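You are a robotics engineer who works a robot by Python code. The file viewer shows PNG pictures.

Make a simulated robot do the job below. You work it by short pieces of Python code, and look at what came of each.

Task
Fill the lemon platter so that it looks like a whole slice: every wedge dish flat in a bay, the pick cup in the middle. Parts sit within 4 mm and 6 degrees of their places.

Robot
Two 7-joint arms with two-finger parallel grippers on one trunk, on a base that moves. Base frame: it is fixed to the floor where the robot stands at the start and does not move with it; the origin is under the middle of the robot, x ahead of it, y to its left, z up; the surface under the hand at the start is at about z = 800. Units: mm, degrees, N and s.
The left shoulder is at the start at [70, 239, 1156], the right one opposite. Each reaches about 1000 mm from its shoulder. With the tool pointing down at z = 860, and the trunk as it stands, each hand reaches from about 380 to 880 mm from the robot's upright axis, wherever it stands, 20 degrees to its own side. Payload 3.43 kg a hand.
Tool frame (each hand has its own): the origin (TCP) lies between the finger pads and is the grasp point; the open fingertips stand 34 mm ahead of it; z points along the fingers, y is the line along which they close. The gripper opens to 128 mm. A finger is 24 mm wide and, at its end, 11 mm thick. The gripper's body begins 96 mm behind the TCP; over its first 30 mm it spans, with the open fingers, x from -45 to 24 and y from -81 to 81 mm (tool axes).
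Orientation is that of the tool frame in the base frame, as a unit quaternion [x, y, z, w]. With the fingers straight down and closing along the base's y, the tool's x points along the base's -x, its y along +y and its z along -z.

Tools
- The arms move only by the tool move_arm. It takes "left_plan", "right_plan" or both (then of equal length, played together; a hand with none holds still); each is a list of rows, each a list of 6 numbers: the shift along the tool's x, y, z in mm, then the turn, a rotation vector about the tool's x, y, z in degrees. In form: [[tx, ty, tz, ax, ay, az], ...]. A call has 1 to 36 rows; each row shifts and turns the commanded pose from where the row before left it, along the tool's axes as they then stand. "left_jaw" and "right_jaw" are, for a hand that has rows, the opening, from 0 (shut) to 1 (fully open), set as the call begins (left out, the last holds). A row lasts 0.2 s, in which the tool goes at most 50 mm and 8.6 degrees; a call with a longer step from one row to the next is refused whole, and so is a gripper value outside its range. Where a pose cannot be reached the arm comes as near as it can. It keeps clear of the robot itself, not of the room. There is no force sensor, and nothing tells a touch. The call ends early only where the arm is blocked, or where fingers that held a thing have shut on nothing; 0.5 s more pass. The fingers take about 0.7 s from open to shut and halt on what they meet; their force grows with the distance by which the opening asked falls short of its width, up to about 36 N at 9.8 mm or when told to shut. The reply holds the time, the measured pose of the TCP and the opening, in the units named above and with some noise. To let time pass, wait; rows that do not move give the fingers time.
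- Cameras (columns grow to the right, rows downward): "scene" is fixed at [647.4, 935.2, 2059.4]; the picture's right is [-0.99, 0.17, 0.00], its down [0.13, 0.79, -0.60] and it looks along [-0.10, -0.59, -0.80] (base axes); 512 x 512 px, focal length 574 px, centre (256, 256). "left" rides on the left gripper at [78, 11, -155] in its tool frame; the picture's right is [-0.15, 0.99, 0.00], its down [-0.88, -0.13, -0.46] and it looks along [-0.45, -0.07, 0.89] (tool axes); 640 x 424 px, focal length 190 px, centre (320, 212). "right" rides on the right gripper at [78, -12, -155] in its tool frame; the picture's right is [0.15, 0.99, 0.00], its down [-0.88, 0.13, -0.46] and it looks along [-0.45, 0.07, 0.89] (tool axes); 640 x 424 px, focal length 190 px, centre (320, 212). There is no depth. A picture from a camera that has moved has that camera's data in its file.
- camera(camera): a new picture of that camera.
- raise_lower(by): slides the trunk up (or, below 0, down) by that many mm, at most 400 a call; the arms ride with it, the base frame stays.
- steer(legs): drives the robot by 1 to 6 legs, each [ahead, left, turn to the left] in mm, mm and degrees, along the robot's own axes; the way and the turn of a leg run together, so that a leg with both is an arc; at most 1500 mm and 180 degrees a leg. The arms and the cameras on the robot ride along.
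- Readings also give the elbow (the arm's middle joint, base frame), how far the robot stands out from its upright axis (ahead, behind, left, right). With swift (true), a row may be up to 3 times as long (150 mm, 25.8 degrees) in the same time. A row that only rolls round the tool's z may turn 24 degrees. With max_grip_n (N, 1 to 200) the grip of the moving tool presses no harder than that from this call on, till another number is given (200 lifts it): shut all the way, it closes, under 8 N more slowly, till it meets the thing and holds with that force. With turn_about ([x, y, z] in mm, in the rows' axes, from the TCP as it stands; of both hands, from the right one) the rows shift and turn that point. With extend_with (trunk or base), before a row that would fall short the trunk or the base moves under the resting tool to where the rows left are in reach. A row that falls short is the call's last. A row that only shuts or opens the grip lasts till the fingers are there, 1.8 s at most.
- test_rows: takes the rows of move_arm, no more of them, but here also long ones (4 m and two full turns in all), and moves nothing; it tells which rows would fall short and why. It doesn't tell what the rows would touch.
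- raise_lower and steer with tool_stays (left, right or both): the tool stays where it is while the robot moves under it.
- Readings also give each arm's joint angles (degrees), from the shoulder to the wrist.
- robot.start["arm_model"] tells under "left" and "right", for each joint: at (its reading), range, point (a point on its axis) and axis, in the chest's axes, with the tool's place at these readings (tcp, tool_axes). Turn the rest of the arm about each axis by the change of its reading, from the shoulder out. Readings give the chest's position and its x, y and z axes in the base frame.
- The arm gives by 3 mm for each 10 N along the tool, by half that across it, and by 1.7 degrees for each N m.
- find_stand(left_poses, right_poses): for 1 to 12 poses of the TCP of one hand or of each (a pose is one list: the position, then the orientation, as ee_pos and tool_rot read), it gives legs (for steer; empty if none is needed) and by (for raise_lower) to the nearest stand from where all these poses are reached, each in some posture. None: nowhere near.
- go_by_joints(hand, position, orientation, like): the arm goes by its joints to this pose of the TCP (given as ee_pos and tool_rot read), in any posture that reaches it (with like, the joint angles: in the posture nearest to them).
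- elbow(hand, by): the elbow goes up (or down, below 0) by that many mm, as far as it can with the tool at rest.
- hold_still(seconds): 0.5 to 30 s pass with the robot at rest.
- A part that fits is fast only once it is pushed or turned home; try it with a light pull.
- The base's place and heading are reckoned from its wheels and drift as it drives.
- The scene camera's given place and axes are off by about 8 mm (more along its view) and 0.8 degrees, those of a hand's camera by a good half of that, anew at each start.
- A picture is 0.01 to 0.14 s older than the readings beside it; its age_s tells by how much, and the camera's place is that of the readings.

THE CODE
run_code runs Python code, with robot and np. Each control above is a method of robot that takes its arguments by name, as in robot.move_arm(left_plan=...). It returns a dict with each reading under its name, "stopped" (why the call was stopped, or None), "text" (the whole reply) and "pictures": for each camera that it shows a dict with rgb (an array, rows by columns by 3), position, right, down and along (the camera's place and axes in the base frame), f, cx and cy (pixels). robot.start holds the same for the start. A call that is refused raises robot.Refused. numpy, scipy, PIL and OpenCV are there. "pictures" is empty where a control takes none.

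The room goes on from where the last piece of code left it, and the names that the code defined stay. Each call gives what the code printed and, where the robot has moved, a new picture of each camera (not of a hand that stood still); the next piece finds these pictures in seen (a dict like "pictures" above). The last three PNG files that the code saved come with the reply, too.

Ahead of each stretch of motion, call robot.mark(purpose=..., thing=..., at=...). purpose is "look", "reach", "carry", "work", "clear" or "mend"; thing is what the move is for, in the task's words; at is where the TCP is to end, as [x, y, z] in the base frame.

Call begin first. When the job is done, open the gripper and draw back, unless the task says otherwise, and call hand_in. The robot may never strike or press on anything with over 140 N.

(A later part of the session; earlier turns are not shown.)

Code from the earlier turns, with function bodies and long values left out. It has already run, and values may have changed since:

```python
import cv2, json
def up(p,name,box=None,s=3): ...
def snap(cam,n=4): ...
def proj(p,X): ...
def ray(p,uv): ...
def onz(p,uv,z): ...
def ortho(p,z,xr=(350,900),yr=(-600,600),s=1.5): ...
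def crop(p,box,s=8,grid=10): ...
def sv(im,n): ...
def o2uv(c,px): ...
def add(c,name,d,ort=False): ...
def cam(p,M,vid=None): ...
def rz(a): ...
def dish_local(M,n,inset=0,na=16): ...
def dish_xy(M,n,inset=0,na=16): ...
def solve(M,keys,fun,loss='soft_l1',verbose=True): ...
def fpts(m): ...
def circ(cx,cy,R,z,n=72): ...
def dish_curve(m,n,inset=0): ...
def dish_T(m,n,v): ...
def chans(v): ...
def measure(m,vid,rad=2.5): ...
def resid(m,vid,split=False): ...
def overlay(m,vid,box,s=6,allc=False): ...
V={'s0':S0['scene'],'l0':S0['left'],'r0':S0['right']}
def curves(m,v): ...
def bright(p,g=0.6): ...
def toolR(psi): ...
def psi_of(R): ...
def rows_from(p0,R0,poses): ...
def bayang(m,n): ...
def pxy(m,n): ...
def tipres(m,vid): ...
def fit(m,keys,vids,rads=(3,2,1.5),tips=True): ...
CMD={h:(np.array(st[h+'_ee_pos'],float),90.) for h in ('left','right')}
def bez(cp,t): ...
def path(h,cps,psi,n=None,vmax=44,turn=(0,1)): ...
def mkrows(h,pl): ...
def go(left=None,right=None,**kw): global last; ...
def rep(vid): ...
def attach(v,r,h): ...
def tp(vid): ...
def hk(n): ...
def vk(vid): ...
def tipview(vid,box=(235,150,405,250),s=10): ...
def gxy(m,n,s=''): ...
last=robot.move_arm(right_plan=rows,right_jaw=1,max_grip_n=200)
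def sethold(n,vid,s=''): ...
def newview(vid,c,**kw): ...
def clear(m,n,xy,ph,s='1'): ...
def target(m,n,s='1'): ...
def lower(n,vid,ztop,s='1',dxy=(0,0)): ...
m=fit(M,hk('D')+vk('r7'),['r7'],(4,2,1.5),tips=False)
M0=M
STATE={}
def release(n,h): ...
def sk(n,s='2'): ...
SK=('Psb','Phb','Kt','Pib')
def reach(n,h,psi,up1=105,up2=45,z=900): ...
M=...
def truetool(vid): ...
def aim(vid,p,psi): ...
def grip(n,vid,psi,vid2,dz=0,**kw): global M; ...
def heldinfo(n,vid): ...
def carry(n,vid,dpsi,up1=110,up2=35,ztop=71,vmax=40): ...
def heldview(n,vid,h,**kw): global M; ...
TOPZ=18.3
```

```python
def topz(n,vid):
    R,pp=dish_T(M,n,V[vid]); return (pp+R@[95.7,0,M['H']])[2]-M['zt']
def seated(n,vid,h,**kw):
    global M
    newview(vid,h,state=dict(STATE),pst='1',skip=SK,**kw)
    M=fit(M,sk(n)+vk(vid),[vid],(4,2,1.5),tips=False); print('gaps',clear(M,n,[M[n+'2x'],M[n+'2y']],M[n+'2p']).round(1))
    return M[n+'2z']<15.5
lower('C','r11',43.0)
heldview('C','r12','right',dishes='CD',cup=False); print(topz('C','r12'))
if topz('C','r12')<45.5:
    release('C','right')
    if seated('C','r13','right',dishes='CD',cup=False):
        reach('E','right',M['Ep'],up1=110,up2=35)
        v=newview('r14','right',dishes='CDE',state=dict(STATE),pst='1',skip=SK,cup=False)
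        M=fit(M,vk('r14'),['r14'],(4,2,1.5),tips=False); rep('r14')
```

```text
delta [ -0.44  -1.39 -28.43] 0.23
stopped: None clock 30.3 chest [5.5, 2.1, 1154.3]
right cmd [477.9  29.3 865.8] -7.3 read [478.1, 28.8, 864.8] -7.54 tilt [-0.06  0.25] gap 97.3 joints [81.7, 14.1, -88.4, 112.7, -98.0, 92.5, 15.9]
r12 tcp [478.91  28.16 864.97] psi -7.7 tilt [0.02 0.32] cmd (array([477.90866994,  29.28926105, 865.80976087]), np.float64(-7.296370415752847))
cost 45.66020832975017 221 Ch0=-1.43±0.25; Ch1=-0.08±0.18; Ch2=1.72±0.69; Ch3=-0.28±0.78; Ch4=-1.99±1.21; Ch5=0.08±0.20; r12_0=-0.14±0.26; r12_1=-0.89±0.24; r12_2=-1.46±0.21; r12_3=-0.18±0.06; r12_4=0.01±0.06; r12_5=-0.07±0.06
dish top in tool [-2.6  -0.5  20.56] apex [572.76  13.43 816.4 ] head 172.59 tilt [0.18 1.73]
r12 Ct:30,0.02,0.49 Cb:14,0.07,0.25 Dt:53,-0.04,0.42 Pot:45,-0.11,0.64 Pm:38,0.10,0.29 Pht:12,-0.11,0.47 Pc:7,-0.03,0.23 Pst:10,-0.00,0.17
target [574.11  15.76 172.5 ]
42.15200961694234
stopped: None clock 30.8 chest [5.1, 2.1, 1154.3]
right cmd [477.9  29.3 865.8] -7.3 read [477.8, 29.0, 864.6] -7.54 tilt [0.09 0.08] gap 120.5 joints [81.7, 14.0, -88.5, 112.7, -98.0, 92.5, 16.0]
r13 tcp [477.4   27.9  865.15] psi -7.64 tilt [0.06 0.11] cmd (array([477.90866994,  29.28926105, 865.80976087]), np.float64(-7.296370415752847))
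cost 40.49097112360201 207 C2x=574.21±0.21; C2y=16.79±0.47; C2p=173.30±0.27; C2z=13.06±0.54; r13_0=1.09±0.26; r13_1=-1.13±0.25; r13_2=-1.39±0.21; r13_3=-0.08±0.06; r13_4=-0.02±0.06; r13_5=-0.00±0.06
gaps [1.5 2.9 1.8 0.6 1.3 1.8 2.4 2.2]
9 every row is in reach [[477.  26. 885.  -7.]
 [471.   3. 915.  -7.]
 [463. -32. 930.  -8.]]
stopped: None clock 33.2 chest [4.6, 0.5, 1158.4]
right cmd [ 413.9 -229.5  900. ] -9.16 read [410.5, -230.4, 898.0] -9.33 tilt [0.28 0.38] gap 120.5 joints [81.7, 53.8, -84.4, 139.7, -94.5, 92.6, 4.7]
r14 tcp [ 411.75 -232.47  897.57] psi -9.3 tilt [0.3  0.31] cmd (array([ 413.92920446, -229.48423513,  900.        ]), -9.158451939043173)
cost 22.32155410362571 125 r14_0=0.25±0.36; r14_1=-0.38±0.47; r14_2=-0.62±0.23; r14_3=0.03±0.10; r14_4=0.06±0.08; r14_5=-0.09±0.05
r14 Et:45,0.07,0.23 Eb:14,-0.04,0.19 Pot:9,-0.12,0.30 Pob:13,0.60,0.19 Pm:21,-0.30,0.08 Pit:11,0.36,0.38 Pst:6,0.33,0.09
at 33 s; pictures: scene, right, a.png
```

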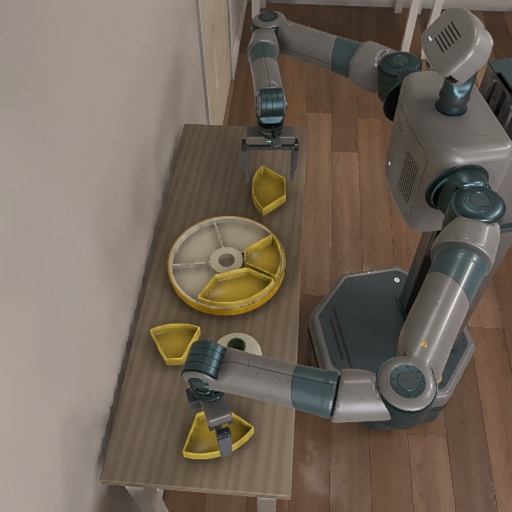

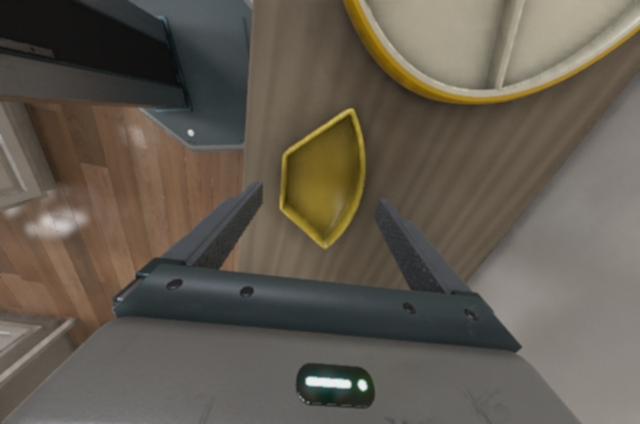

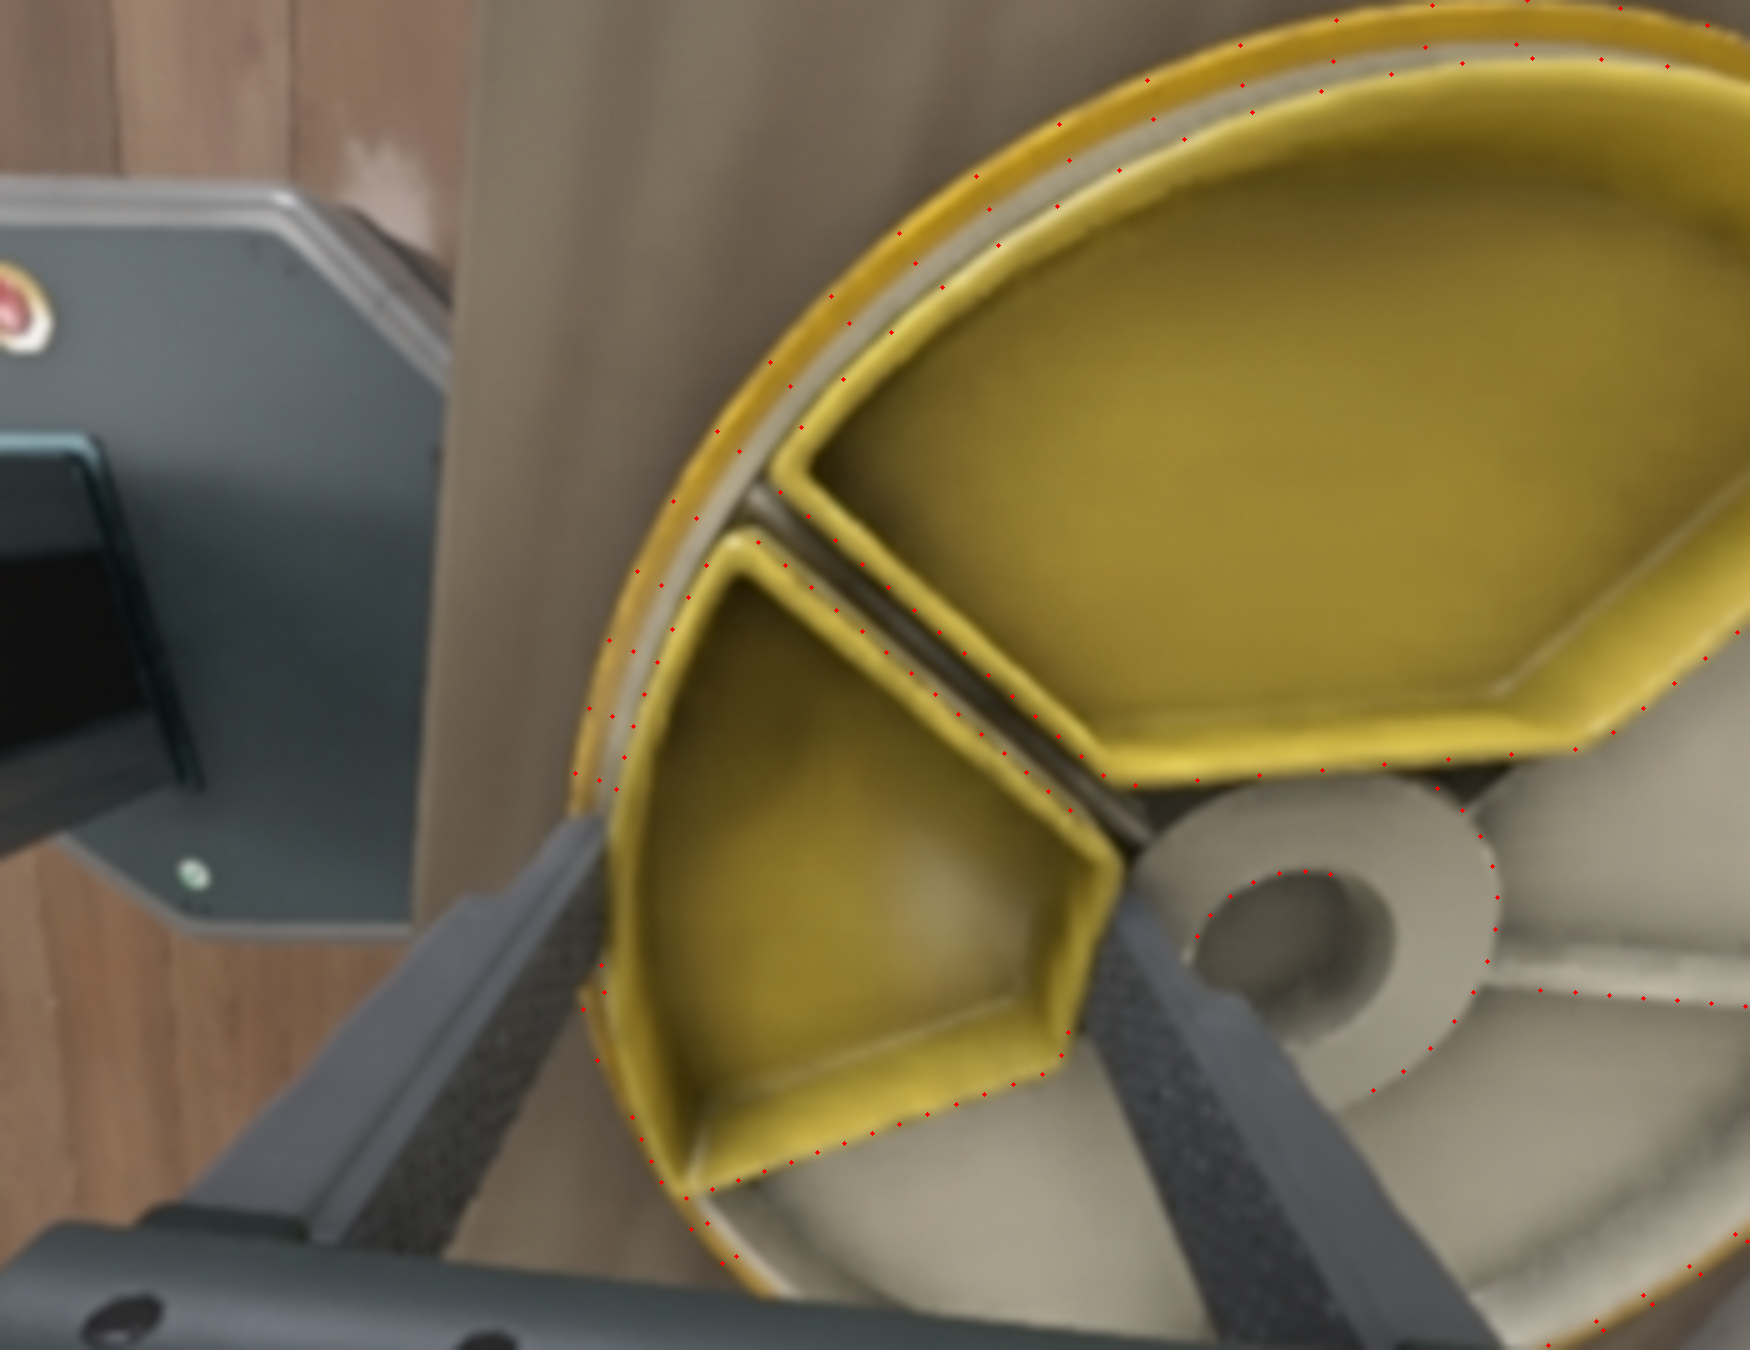

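```python
if grip('E','r14',M['Ep'],'r15',dishes='E',cup=False):
    carry('E','r15',-35,up1=135,up2=25)
    heldview('E','r16','right',dishes='BCDE',cup=False)
```

```text
[ 415.66162204 -227.19733452  853.04692121] -9.125799467282688
stopped: None clock 34.3 chest [4.5, 0.3, 1158.4]
right cmd [ 415.7 -227.2  853. ] -9.13 read [413.7, -229.6, 851.8] -9.33 tilt [0.26 0.22] gap 120.5 joints [76.1, 53.1, -87.1, 138.2, -102.1, 90.4, 4.0]
stopped: None clock 35.2 chest [4.6, 0.3, 1158.4]
right cmd [ 415.7 -227.2  853. ] -9.13 read [413.6, -229.0, 850.8] -9.33 tilt [0.19 0.31] gap 97.5 joints [76.1, 53.1, -87.0, 138.0, -102.0, 90.4, 3.8]
r15 tcp [ 414.99 -230.08  849.28] psi -9.36 tilt [0.16 0.23] cmd (array([ 415.66162204, -227.19733452,  853.04692121]), -9.125799467282688)
cost 20.637349778106852 108 Eh0=-0.53±0.29; Eh1=1.23±0.60; Eh2=1.05±0.70; Eh3=1.23±0.61; Eh4=-0.73±0.61; Eh5=-0.06±0.17; r15_0=0.09±0.53; r15_1=-0.46±0.46; r15_2=-1.44±0.54; r15_3=0.00±0.13; r15_4=0.07±0.10; r15_5=-0.14±0.10
dish top in tool [-1.13  0.15 18.73] apex [ 320.18 -215.21  804.43] head -9.1 tilt [1.33 0.52]
10 every row is in reach [[2.0, 1.0, 19.0, -9.0], [16.0, 13.0, 51.0, -12.0], [42.0, 33.0, 70.0, -16.0], [71.0, 55.0, 79.0, -21.0], [101.0, 79.0, 82.0, -25.0], [131.0, 102.0, 80.0, -30.0], [160.0, 125.0, 75.0, -34.0], [190.0, 148.0, 67.0, -39.0], [218.0, 170.0, 54.0, -43.0], [229.0, 178.0, 43.0, -44.0]]
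stopped: None clock 37.8 chest [5.0, 1.9, 1155.4]
right cmd [644.5 -48.8 895.8] -44.28 read [643.7, -51.1, 894.6] -44.36 tilt [0.27 0.24] gap 97.5 joints [84.7, 19.6, -85.1, 88.4, -95.5, 92.5, 22.9]
r16 tcp [643.96 -50.61 895.24] psi -44.56 tilt [0.31 0.11] cmd (array([644.52407162, -48.78942266, 895.83094236]), -44.280997531919496)
cost 24.657414176483854 127 Eh0=0.06±0.35; Eh1=0.57±0.23; Eh2=2.21±0.52; Eh3=1.08±0.61; Eh4=-0.89±0.61; Eh5=0.69±0.19; r16_0=-0.95±0.43; r16_1=-0.34±0.50; r16_2=-0.26±0.30; r16_3=0.25±0.09; r16_4=0.10±0.09; r16_5=0.12±0.11
dish top in tool [-0.43  0.38 18.55] apex [575.93  17.93 848.95] head -45.05 tilt [ 1.35 -0.15]
r16 Ct:12,-0.22,0.09 Dt:15,0.10,0.29 Et:37,0.07,0.45 Eb:14,-0.01,0.13 Pot:11,0.20,0.40 Pm:13,0.08,0.34 Pht:3,0.75,0.46 Pc:10,-0.02,0.44
target [575.04  15.3  315.75]
at 38 s; pictures: scene, right, a.png
```

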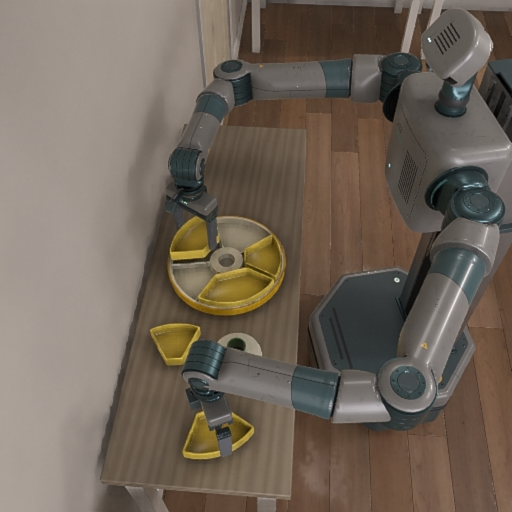

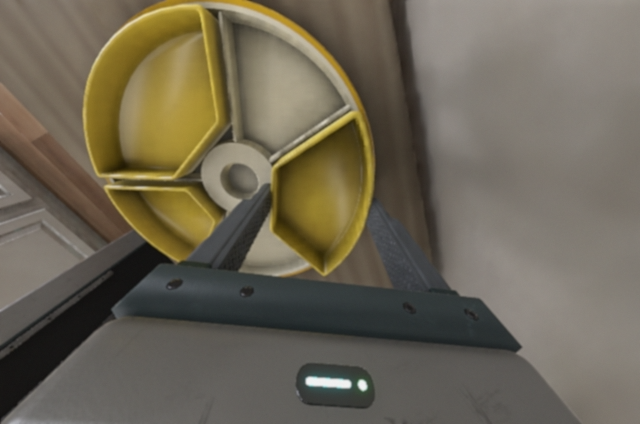

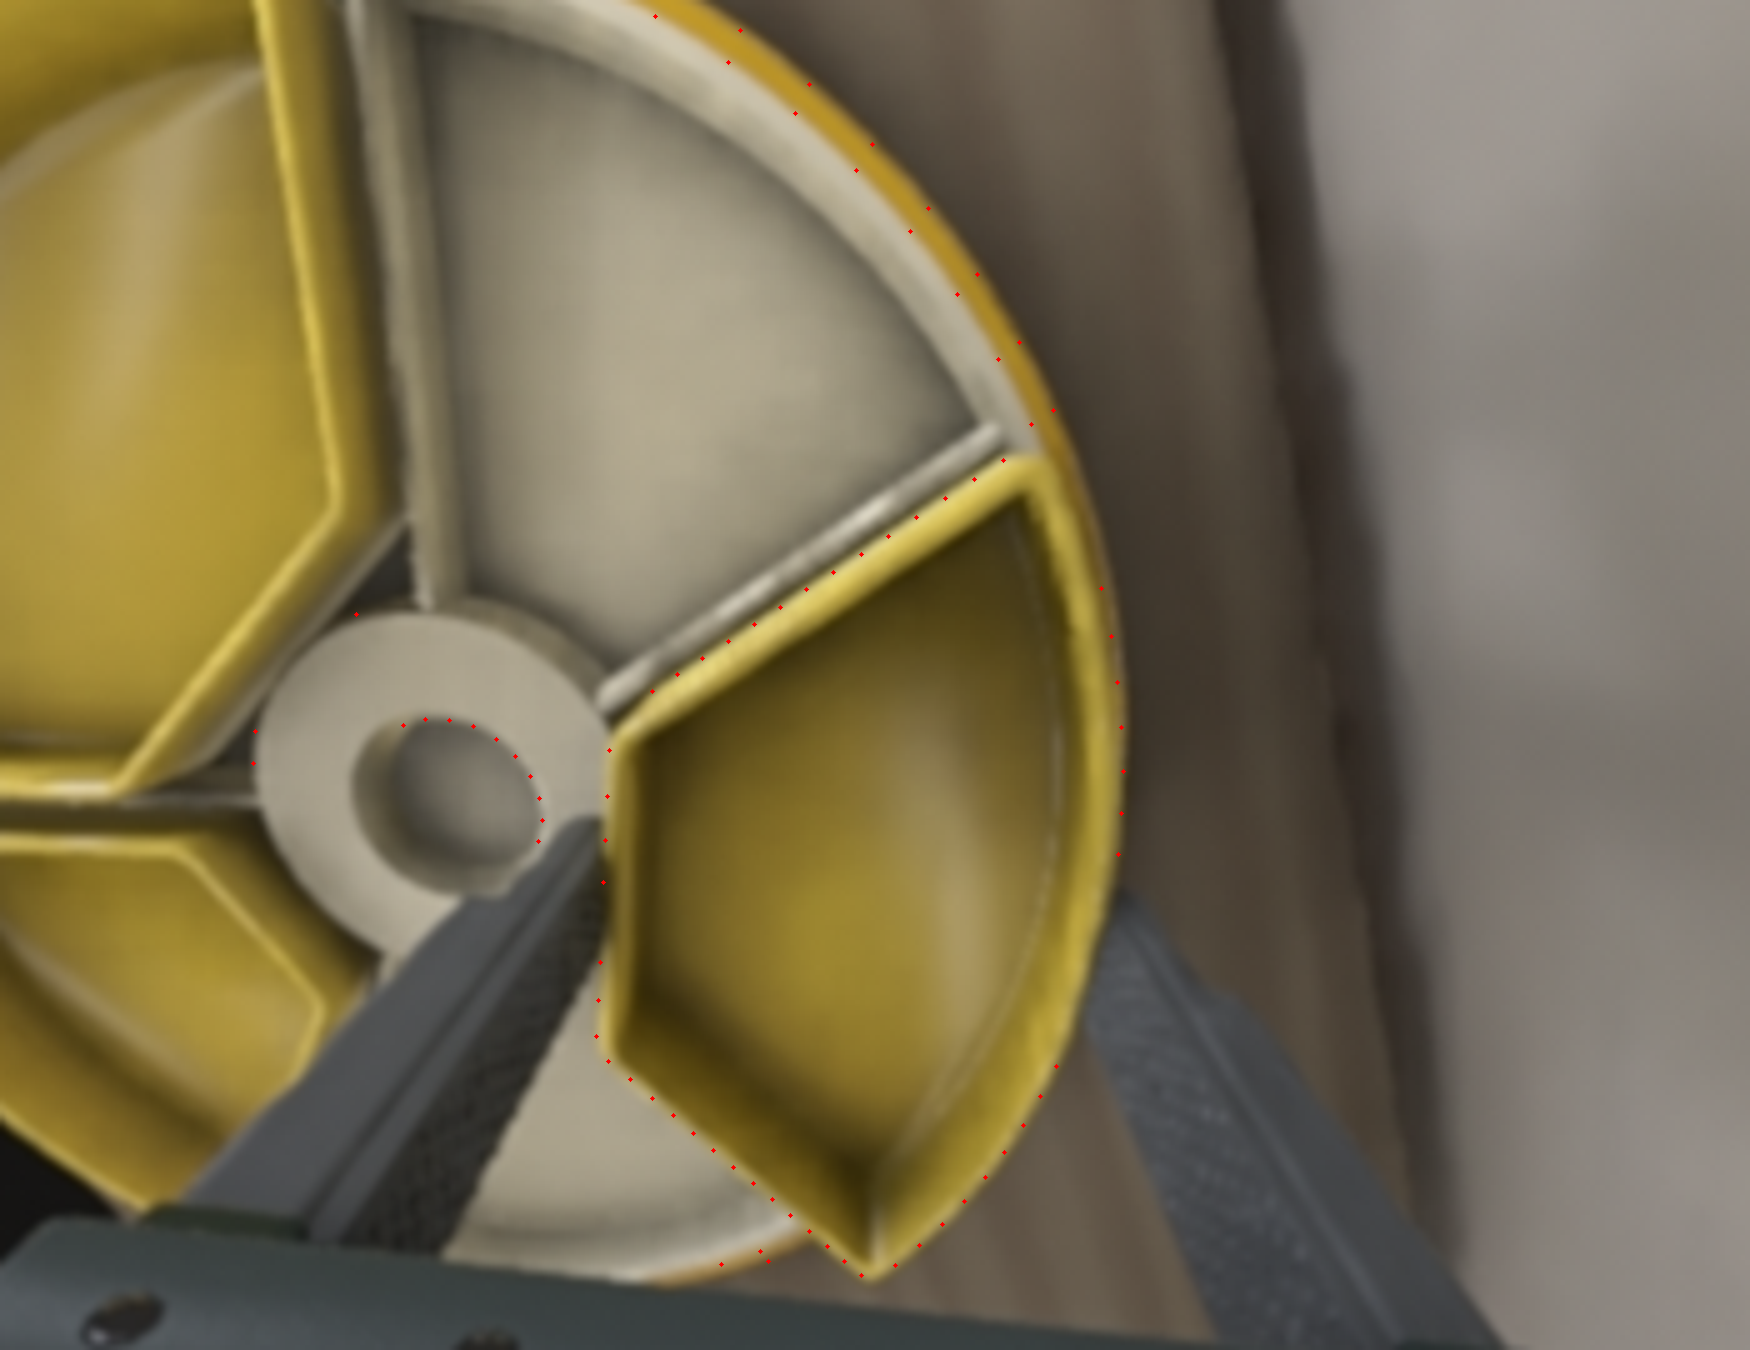

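```python
c=cam(V['r16'],M,'r16')
for px in ((612,692),(800,567),(993,434)):
    X=onz(c,(150+px[0]/5,20+px[1]/5),M['zt']+M['Hs'])[:2]-[M['Px1'],M['Py1']]; print((rz(M['s0']+M['Pa1']).T@X).round(2))
R,pp=dish_T(M,'E',V['r16']); 
for f in (0,0.5,1):
    ap=pp+R@[0,0,M['H']*f]; print(f,clear(M,'E',ap[:2],np.degrees(np.arctan2(R[1,0],R[0,0]))).round(1))
a=V['r15']['rgb'][90:290,250:400].astype(int);b=V['r16']['rgb'][90:290,250:400].astype(int)
sv(np.hstack([crop(V['r15'],(250,90,400,290),5,10),crop(V['r16'],(250,90,400,290),5,10)]),'b')
sv(overlay(M,'r16',(70,0,400,290),5,1),'a')
```

```text
[48.79  1.14]
[98.85  0.39]
[145.32   0.42]
0 [ 2.2  1.2 -0.   1.4  4.4  3.   1.3  0.3]
0.5 [ 2.5  1.6 -0.   1.4  4.3  2.7  0.9  0.6]
1 [ 2.9  1.9 -0.   1.4  4.2  2.4  0.6  0.9]
at 38 s; pictures: b.png, a.png
```

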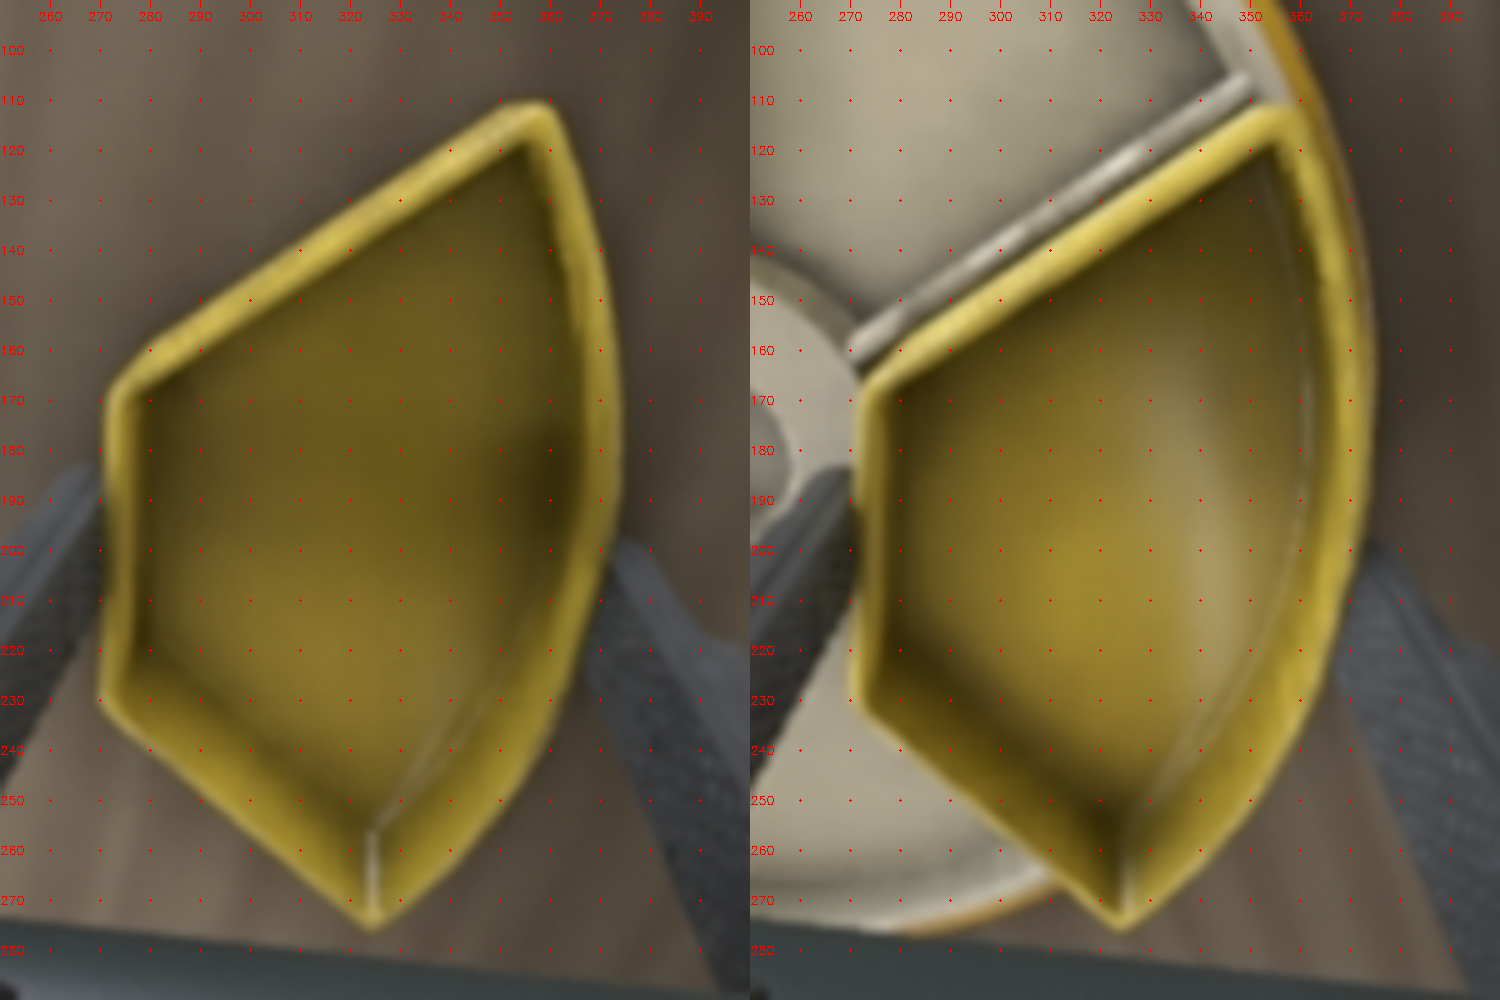

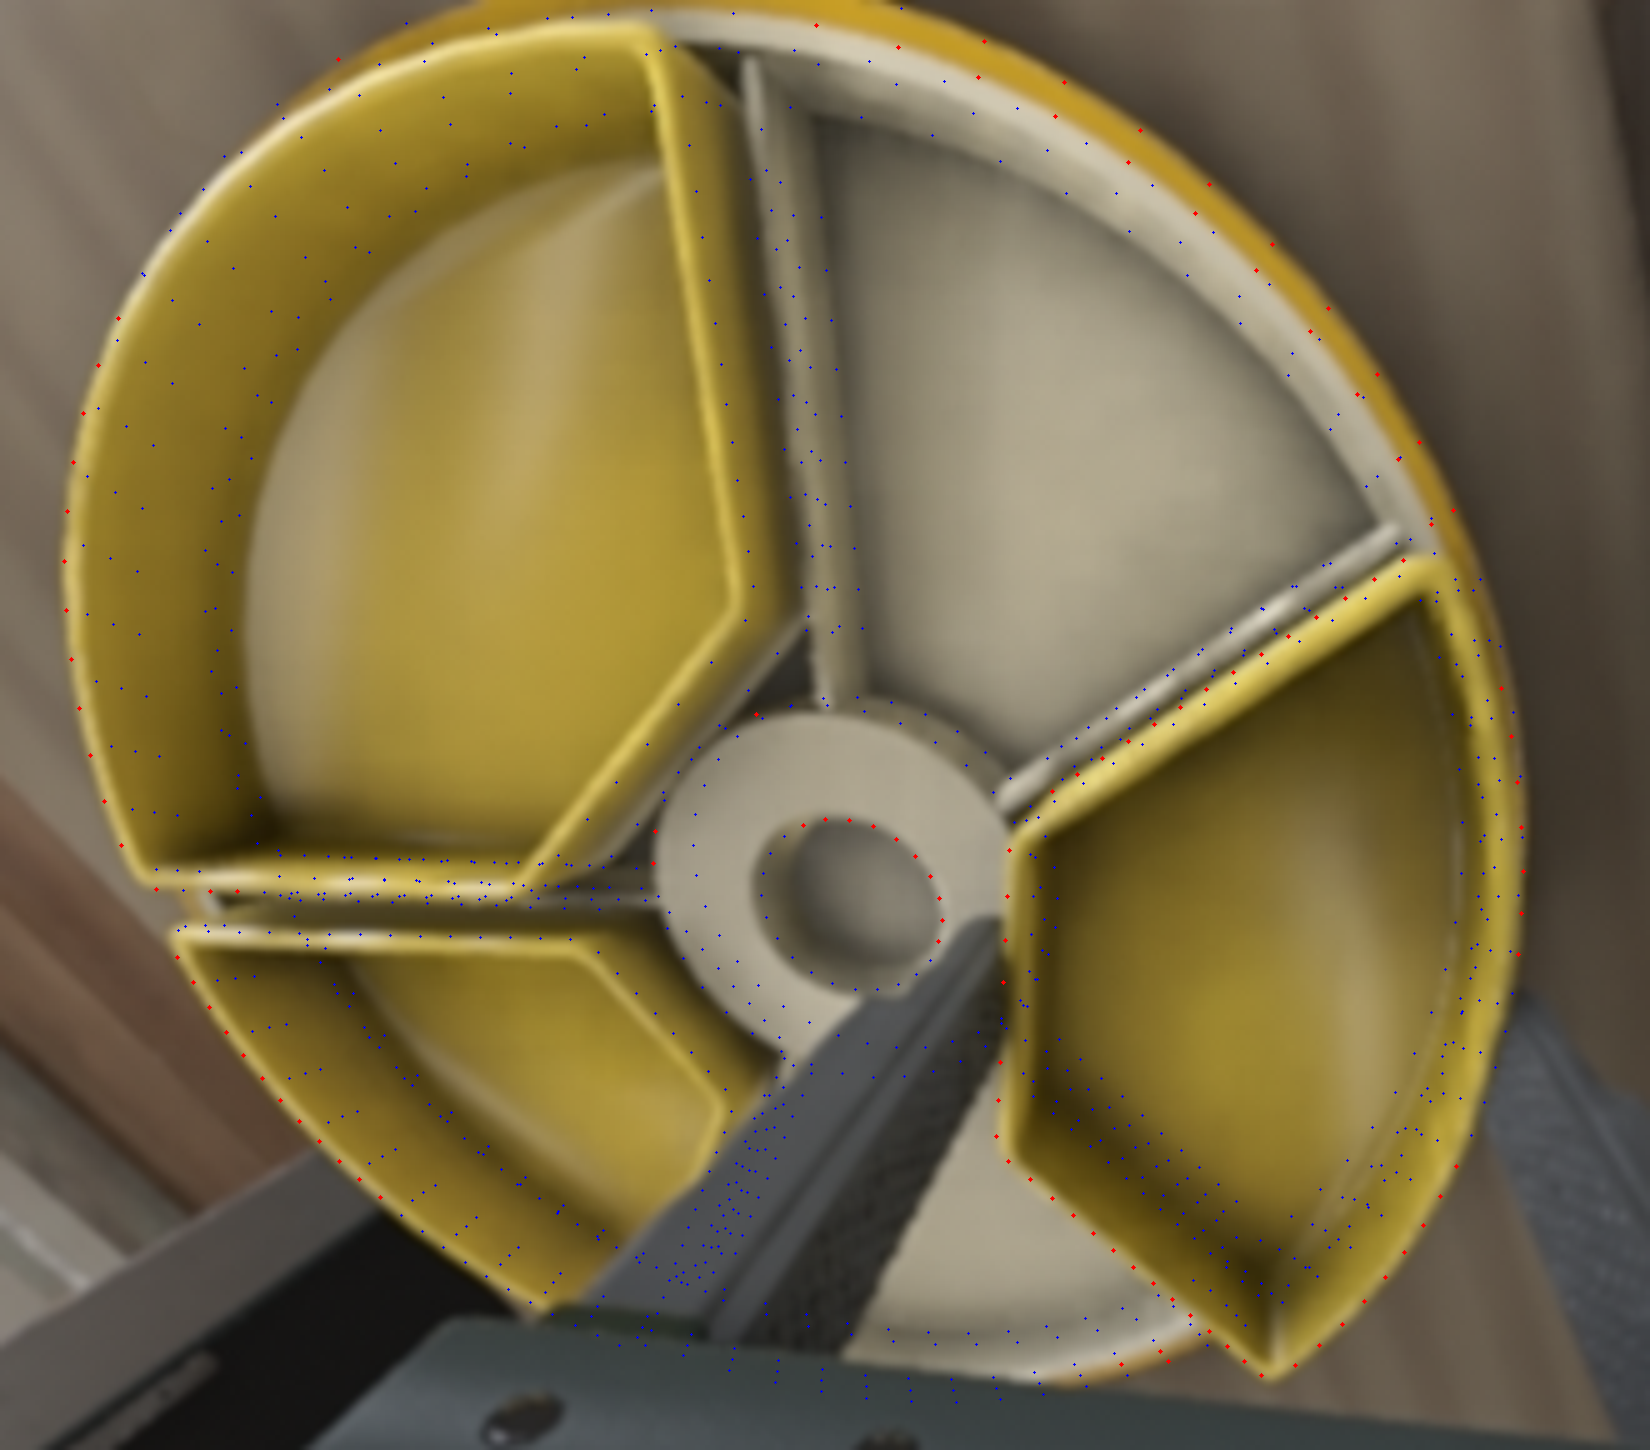

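```python
M['Eh5']-=0.4; M['Eh3']*=0.4
lower('E','r16',43.0,dxy=(-0.2,0.3))
heldview('E','r17','right',dishes='CDE',cup=False); print(topz('E','r17'))
if topz('E','r17')<45.5:
    release('E','right')
    print(seated('E','r18','right',dishes='CDE',cup=False))
    sv(overlay(M,'r18',(150,20,420,290),5,0),'a')
```

```text
delta [ -0.58  -1.37 -30.01] 0.39
stopped: None clock 39.5 chest [5.2, 2.1, 1155.4]
right cmd [643.9 -50.2 865.8] -43.89 read [643.5, -51.5, 866.2] -43.95 tilt [0.21 0.09] gap 97.5 joints [82.5, 19.8, -86.3, 88.1, -97.4, 90.6, 22.0]
r17 tcp [643.42 -52.76 865.4 ] psi -43.98 tilt [0.28 0.07] cmd (array([643.94047837, -50.16377106, 865.8256246 ]), np.float64(-43.88953140324608))
cost 14.907224557406114 127 Eh0=-0.57±0.33; Eh1=0.05±0.18; Eh2=1.93±0.49; Eh3=-0.33±0.60; Eh4=-0.01±0.61; Eh5=0.13±0.17; r17_0=-1.02±0.37; r17_1=-0.35±0.44; r17_2=-1.07±0.28; r17_3=0.29±0.08; r17_4=0.09±0.09; r17_5=0.10±0.10
dish top in tool [-1.76 -0.27 18.93] apex [573.64  14.2  817.  ] head -43.9 tilt [-0.24  0.26]
r17 Ct:12,-0.12,0.10 Dt:16,0.07,0.34 Et:38,0.01,0.20 Eb:14,-0.05,0.23 Pot:13,0.06,0.27 Pm:12,0.09,0.31 Pht:2,0.26,0.05 Pc:8,-0.24,0.11
target [575.04  15.3  315.75]
43.43293574934046
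stopped: None clock 40.1 chest [5.0, 2.1, 1155.4]
right cmd [643.9 -50.2 865.8] -43.89 read [643.3, -51.4, 866.1] -43.95 tilt [0.11 0.04] gap 120.5 joints [82.5, 19.7, -86.3, 88.0, -97.3, 90.7, 21.9]
r18 tcp [643.26 -52.64 865.41] psi -43.97 tilt [0.18 0.05] cmd (array([643.94047837, -50.16377106, 865.8256246 ]), np.float64(-43.88953140324608))
cost 21.03458587535673 116 E2x=573.52±0.23; E2y=14.04±0.33; E2p=316.17±0.21; E2z=12.54±0.46; r18_0=-0.78±0.41; r18_1=-0.14±0.42; r18_2=-0.82±0.29; r18_3=0.34±0.08; r18_4=0.05±0.09; r18_5=0.12±0.10
gaps [0.6 1.5 2.8 2.4 0.8 2.  3.3 1.3]
True
at 40 s; pictures: scene, right, a.png
```

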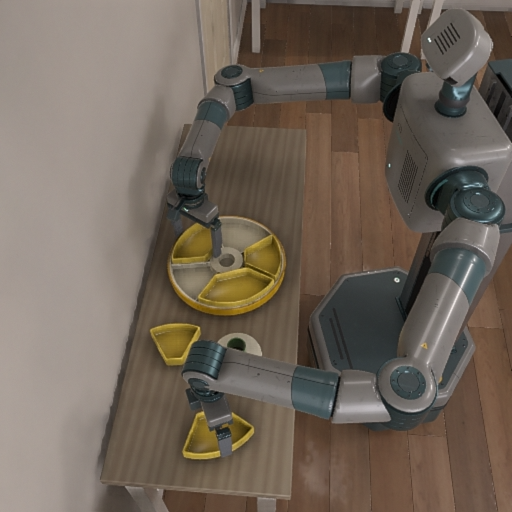

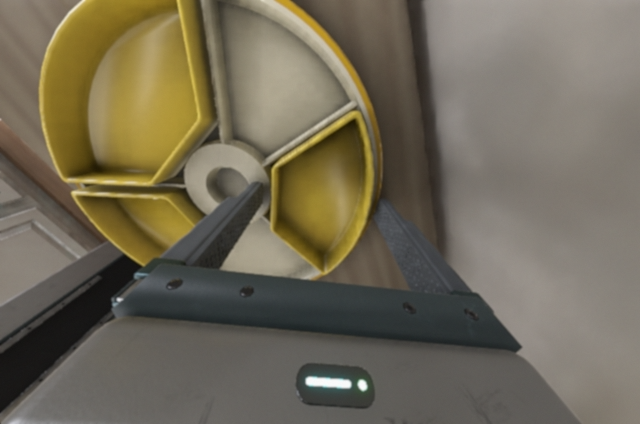

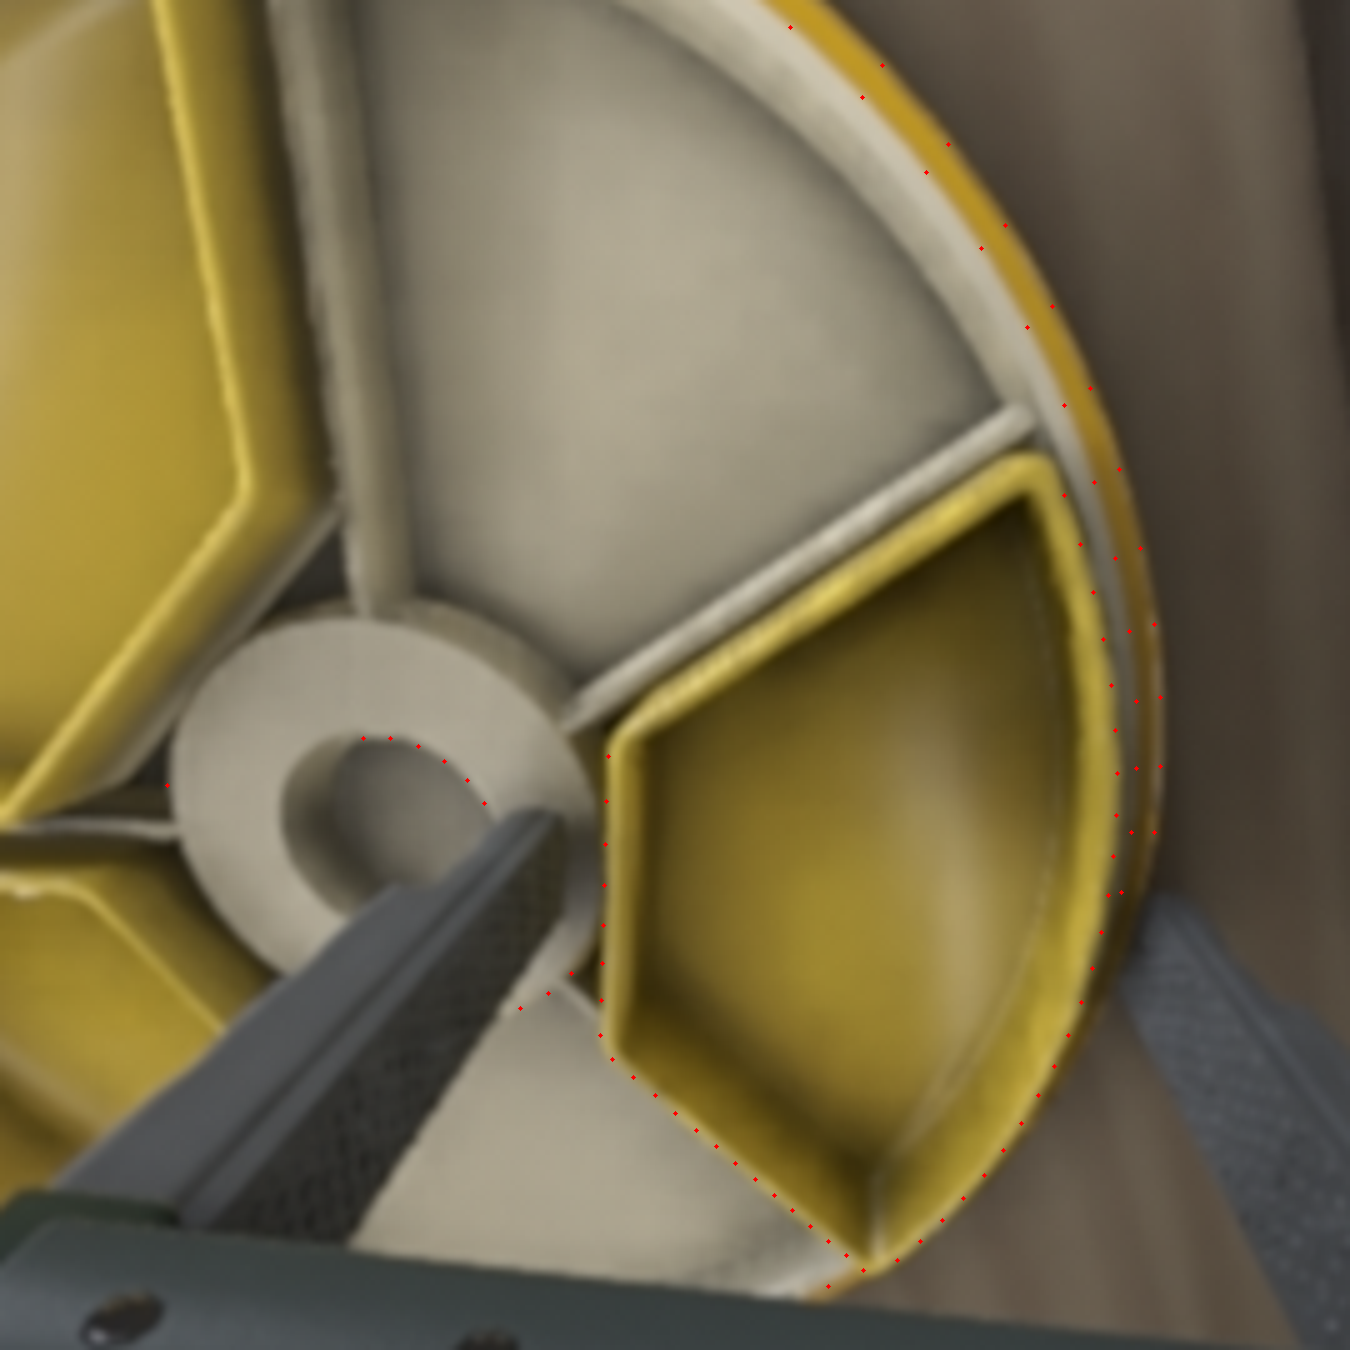

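```python
pe=np.array([490,-360,970.]); pl=path('right',[CMD['right'][0]+[0,0,120],pe+[30,60,0],pe],CMD['right'][1])
t=robot.test_rows(right_plan=mkrows('right',pl))['text'];print(t)
if 'every row' in t:
    robot.mark(purpose='clear',thing='wedge dish',at=[float(x) for x in pe]); go(right=pl)
newview('l2','left',dishes='AB',state=dict(STATE),pst='1',skip=SK+('Pit','Pst','Pot'))
newview('s4','scene',dishes='BCDE',cup=False,state=dict(STATE),pst='1',polys=[[(183,338),(230,338),(230,400),(183,400)]],skip=SK)
M=fit(M,vk('l2'),['l2'],(4,2,1.5),tips=False); rep('l2')
m=fit(M,sk('C')+sk('D')+sk('E')+['Px1','Py1','Pa1'],['s4','r8','r13','r18'],(2,1.5),tips=False)
for n in 'CDE': print(n,clear(m,n,[m[n+'2x'],m[n+'2y']],m[n+'2p']).round(1))
M=m
sv(overlay(M,'s4',(160,205,300,325),9,0),'a')
```

```text
every row is in reach
stopped: None clock 42.7 chest [4.7, 1.4, 1155.2]
right cmd [ 490. -360.  970.] -43.89 read [489.0, -360.7, 968.0] -43.95 tilt [0.02 0.26] gap 120.5 joints [87.9, 66.5, -78.7, 122.2, -85.8, 98.0, 9.8]
l2 tcp [658.98 471.63 913.62] psi 100.05 tilt [-0.2   0.01] cmd (array([658.2352817 , 470.84135125, 915.        ]), 100.02813081780799)
cost 14.077796110116104 188 l2_0=-0.20±0.22; l2_1=0.55±0.30; l2_2=0.46±0.24; l2_3=0.02±0.06; l2_4=0.00±0.04; l2_5=0.11±0.03
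l2 At:59,0.04,0.18 Bt:35,-0.11,0.13 Bb:21,-0.10,0.15 Pob:20,-0.10,0.33 Pm:19,0.03,0.18 Kb:11,0.08,0.13 St:17,-0.07,0.15
cost 112.13430601465895 767 C2x=574.26±0.16; C2y=16.91±0.40; C2p=173.27±0.22; C2z=13.22±0.15; D2x=574.31±0.16; D2y=16.67±0.06; D2p=95.57±0.07; D2z=13.58±0.08; E2x=573.54±0.19; E2y=14.01±0.28; E2p=316.25±0.16; E2z=12.77±0.30; Px1=574.67±0.05; Py1=15.71±0.05; Pa1=0.16±0.05
C [1.4 2.7 1.9 0.8 1.3 1.8 2.4 2.2]
D [2.1 1.8 1.7 1.6 1.8 1.3 1.4 2.7]
E [0.7 1.7 2.8 2.3 0.8 2.  3.3 1.4]
at 43 s; pictures: scene, right, a.png
```

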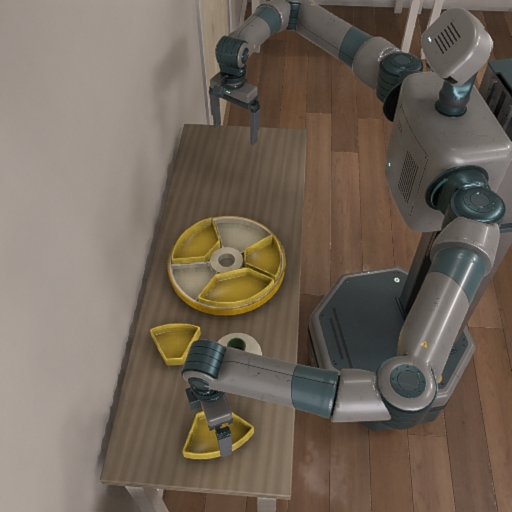

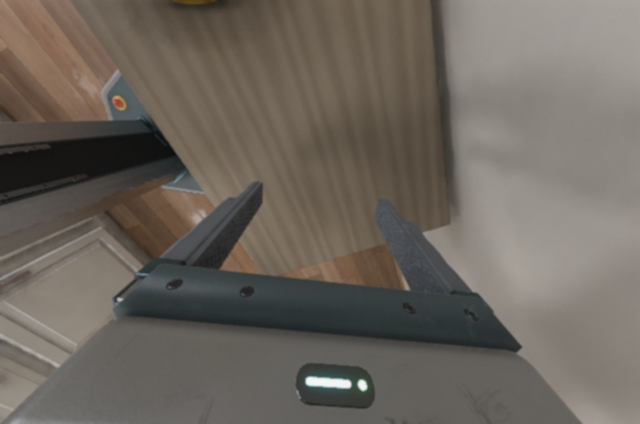

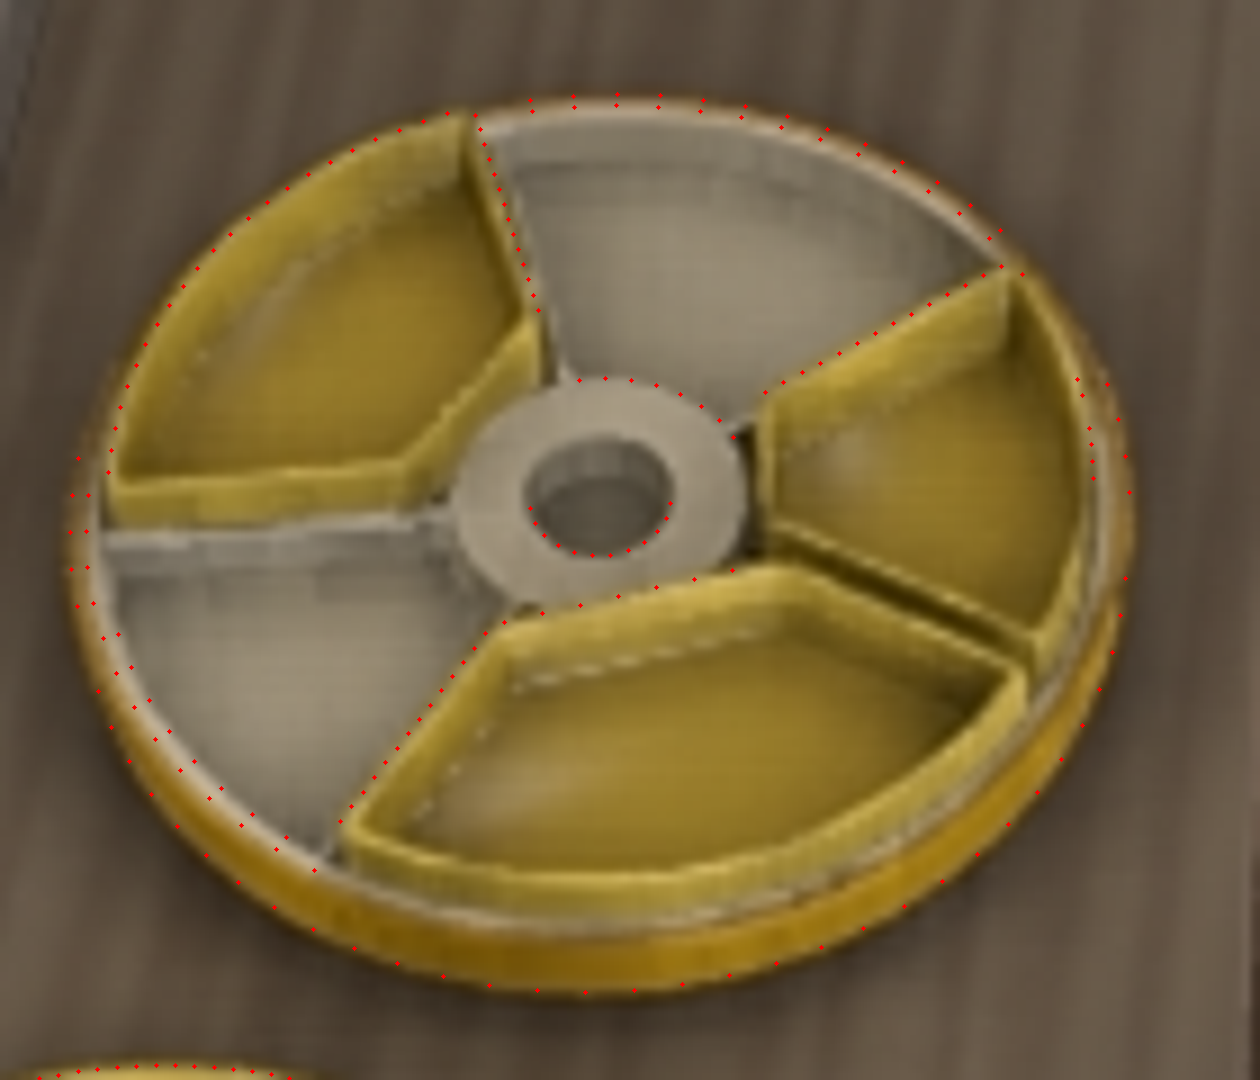

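```python
from matplotlib.path import Path as MP
```

```text
Traceback (most recent call last):
  File "code29", line 2, in <module>
    from matplotlib.path import Path as MP
ModuleNotFoundError: No module named 'matplotlib'
at 43 s; pictures: none, as the robot has not moved
```

```python
def carry(n,vid,dpsi,up1=110,up2=35,ztop=84,vmax=40,turn=(0.1,0.95),run=True):
    v=V[vid];h=v['cam']; R,pp=dish_T(M,n,v); x=target(M,n); q,Rt=truetool(vid); h0=np.degrees(np.arctan2(R[1,0],R[0,0]))
    da=(x[2]-h0-dpsi+180)%360-180+dpsi
    top=pp+R@[95.7,0,M['H']]
    qe=np.r_[x[:2]+rz(x[2])@[95.7,0]+rz(da)@(q-top)[:2],M['zt']+ztop+(q-top)[2]]
    p0,a0=CMD[h]; pe=p0+qe-q
    pl=path(h,[p0+[0,0,up1*.8],p0+[0,0,up1*1.2],pe+[0,0,up2],pe],a0+da,turn=turn,vmax=vmax)
    W=np.array([np.r_[0,0,0,0]]+[np.r_[w-p0,b-a0] for w,b in pl]); cl={'cup':1e9,'stand':1e9,'platter':1e9}
    for s in np.arange(0,len(pl),.1):
        w=np.array([np.interp(s,np.arange(len(W)),W[:,k]) for k in range(4)])
        poly=((dish_local(M,n)-[95.7,0])@rz(h0+w[3]).T+top[:2]+w[:2]).astype(np.float32); zb=w[2]-4
        for k,(cx,cy,r,z) in dict(cup=(M['Kx'],M['Ky'],22,78),stand=(M['Sx'],M['Sy'],59,38),platter=(M['Px1'],M['Py1'],157,43)).items():
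            d=max(0,-cv2.pointPolygonTest(poly,(float(cx),float(cy)),True)-r); cl[k]=min(cl[k],np.hypot(d,max(0,zb-z)))
    t=robot.test_rows(**{h+'_plan':mkrows(h,pl)})['text']; print(len(pl),t,cl,np.round(W).tolist())
    if 'every row' in t and run and cl['cup']>18 and cl['stand']>18 and cl['platter']>5:
        robot.mark(purpose='carry',thing='wedge dish',at=[float(x) for x in pe]); return go(**{h:pl})
TOPZ=19
if grip('A','l2',M['Ap'],'l3',dishes='AB',plat=False):
    sv(tipview('l3'),'b')
    if carry('A','l3',139,up1=135,up2=50):
        heldview('A','l4','left',dishes='ACDE',cup=False)
```

```text
[662.34600662 469.00871403 853.22699973] 99.9696749050221
stopped: None clock 44.0 chest [4.6, 1.3, 1155.2]
left cmd [662.3 469.  853.2] 99.97 read [661.9, 468.2, 854.2] 99.98 tilt [-0.24  0.09] gap 128.1 joints [82.6, 55.3, -87.8, 79.0, -93.5, 85.4, -146.4]
stopped: None clock 44.9 chest [4.5, 1.1, 1155.2]
left cmd [662.3 469.  853.2] 99.97 read [662.0, 468.2, 854.1] 99.98 tilt [-0.24  0.09] gap 97.3 joints [82.6, 55.3, -87.8, 78.9, -93.5, 85.4, -146.4]
l3 tcp [662.21 468.25 853.45] psi 100.04 tilt [-0.19  0.14] cmd (array([662.34600662, 469.00871403, 853.22699973]), 99.9696749050221)
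cost 19.027417828185673 153 Ah0=-0.08±0.28; Ah1=0.36±0.21; Ah2=-0.35±0.64; Ah3=-0.45±0.68; Ah4=-0.39±0.67; Ah5=0.17±0.15; l3_0=0.92±0.29; l3_1=0.01±0.42; l3_2=0.54±0.34; l3_3=-0.03±0.06; l3_4=0.09±0.07; l3_5=0.21±0.09
dish top in tool [-1.29 -0.53 19.98] apex [680.12 375.19 803.01] head 99.72 tilt [-0.31 -0.51]
21 every row is in reach {'cup': np.float64(29.6113224326158), 'stand': np.float64(59.3218221447513), 'platter': np.float64(8.72803387484101)} [[0.0, 0.0, 0.0, 0.0], [-0.0, -0.0, 20.0, 0.0], [-2.0, -7.0, 59.0, 0.0], [-6.0, -26.0, 84.0, 7.0], [-13.0, -52.0, 99.0, 15.0], [-20.0, -80.0, 107.0, 23.0], [-28.0, -110.0, 113.0, 31.0], [-35.0, -139.0, 116.0, 39.0], [-43.0, -169.0, 117.0, 47.0], [-50.0, -199.0, 118.0, 55.0], [-58.0, -229.0, 117.0, 63.0], [-65.0, -258.0, 116.0, 71.0], [-73.0, -288.0, 113.0, 79.0], [-80.0, -318.0, 111.0, 87.0], [-88.0, -347.0, 107.0, 95.0], [-95.0, -377.0, 103.0, 103.0], [-102.0, -407.0, 99.0, 110.0], [-110.0, -436.0, 94.0, 118.0], [-117.0, -465.0, 87.0, 126.0], [-125.0, -494.0, 80.0, 134.0], [-132.0, -524.0, 68.0, 140.0], [-136.0, -537.0, 54.0, 140.0]]
stopped: None clock 50.4 chest [5.1, -2.2, 1154.9]
left cmd [526.8 -68.4 907.6] 239.83 read [526.3, -68.5, 907.2] -120.27 tilt [0.03 0.11] gap 97.3 joints [89.2, 8.4, -90.7, 100.0, -91.1, 89.5, 61.4]
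l4 tcp [525.1  -69.27 904.54] psi -120.14 tilt [-0.02  0.13] cmd (array([526.84014491, -68.41680252, 907.61341156]), 239.83272744385516)
cost 36.94801395549578 182 Ah0=1.79±0.25; Ah1=-2.58±0.21; Ah2=-1.24±0.60; Ah3=-0.26±0.87; Ah4=-0.34±0.69; Ah5=0.54±0.17; l4_0=-0.17±0.37; l4_1=-1.06±0.43; l4_2=-0.87±0.29; l4_3=-0.01±0.08; l4_4=-0.47±0.07; l4_5=0.31±0.09
dish top in tool [-1.52 -0.85 19.85] apex [575.06  15.05 855.77] head -120.82 tilt [ 0.5  -0.31]
l4 At:41,0.04,0.32 Ct:1,-0.69,0.00 Dt:12,0.14,0.26 Et:44,0.08,0.37 Pot:34,-0.01,0.73 Pm:23,-0.11,0.11 Pht:7,0.03,0.28 Pc:8,0.10,0.20
target [574.57  15.54 239.59]
at 50 s; pictures: scene, left, b.png, a.png
```

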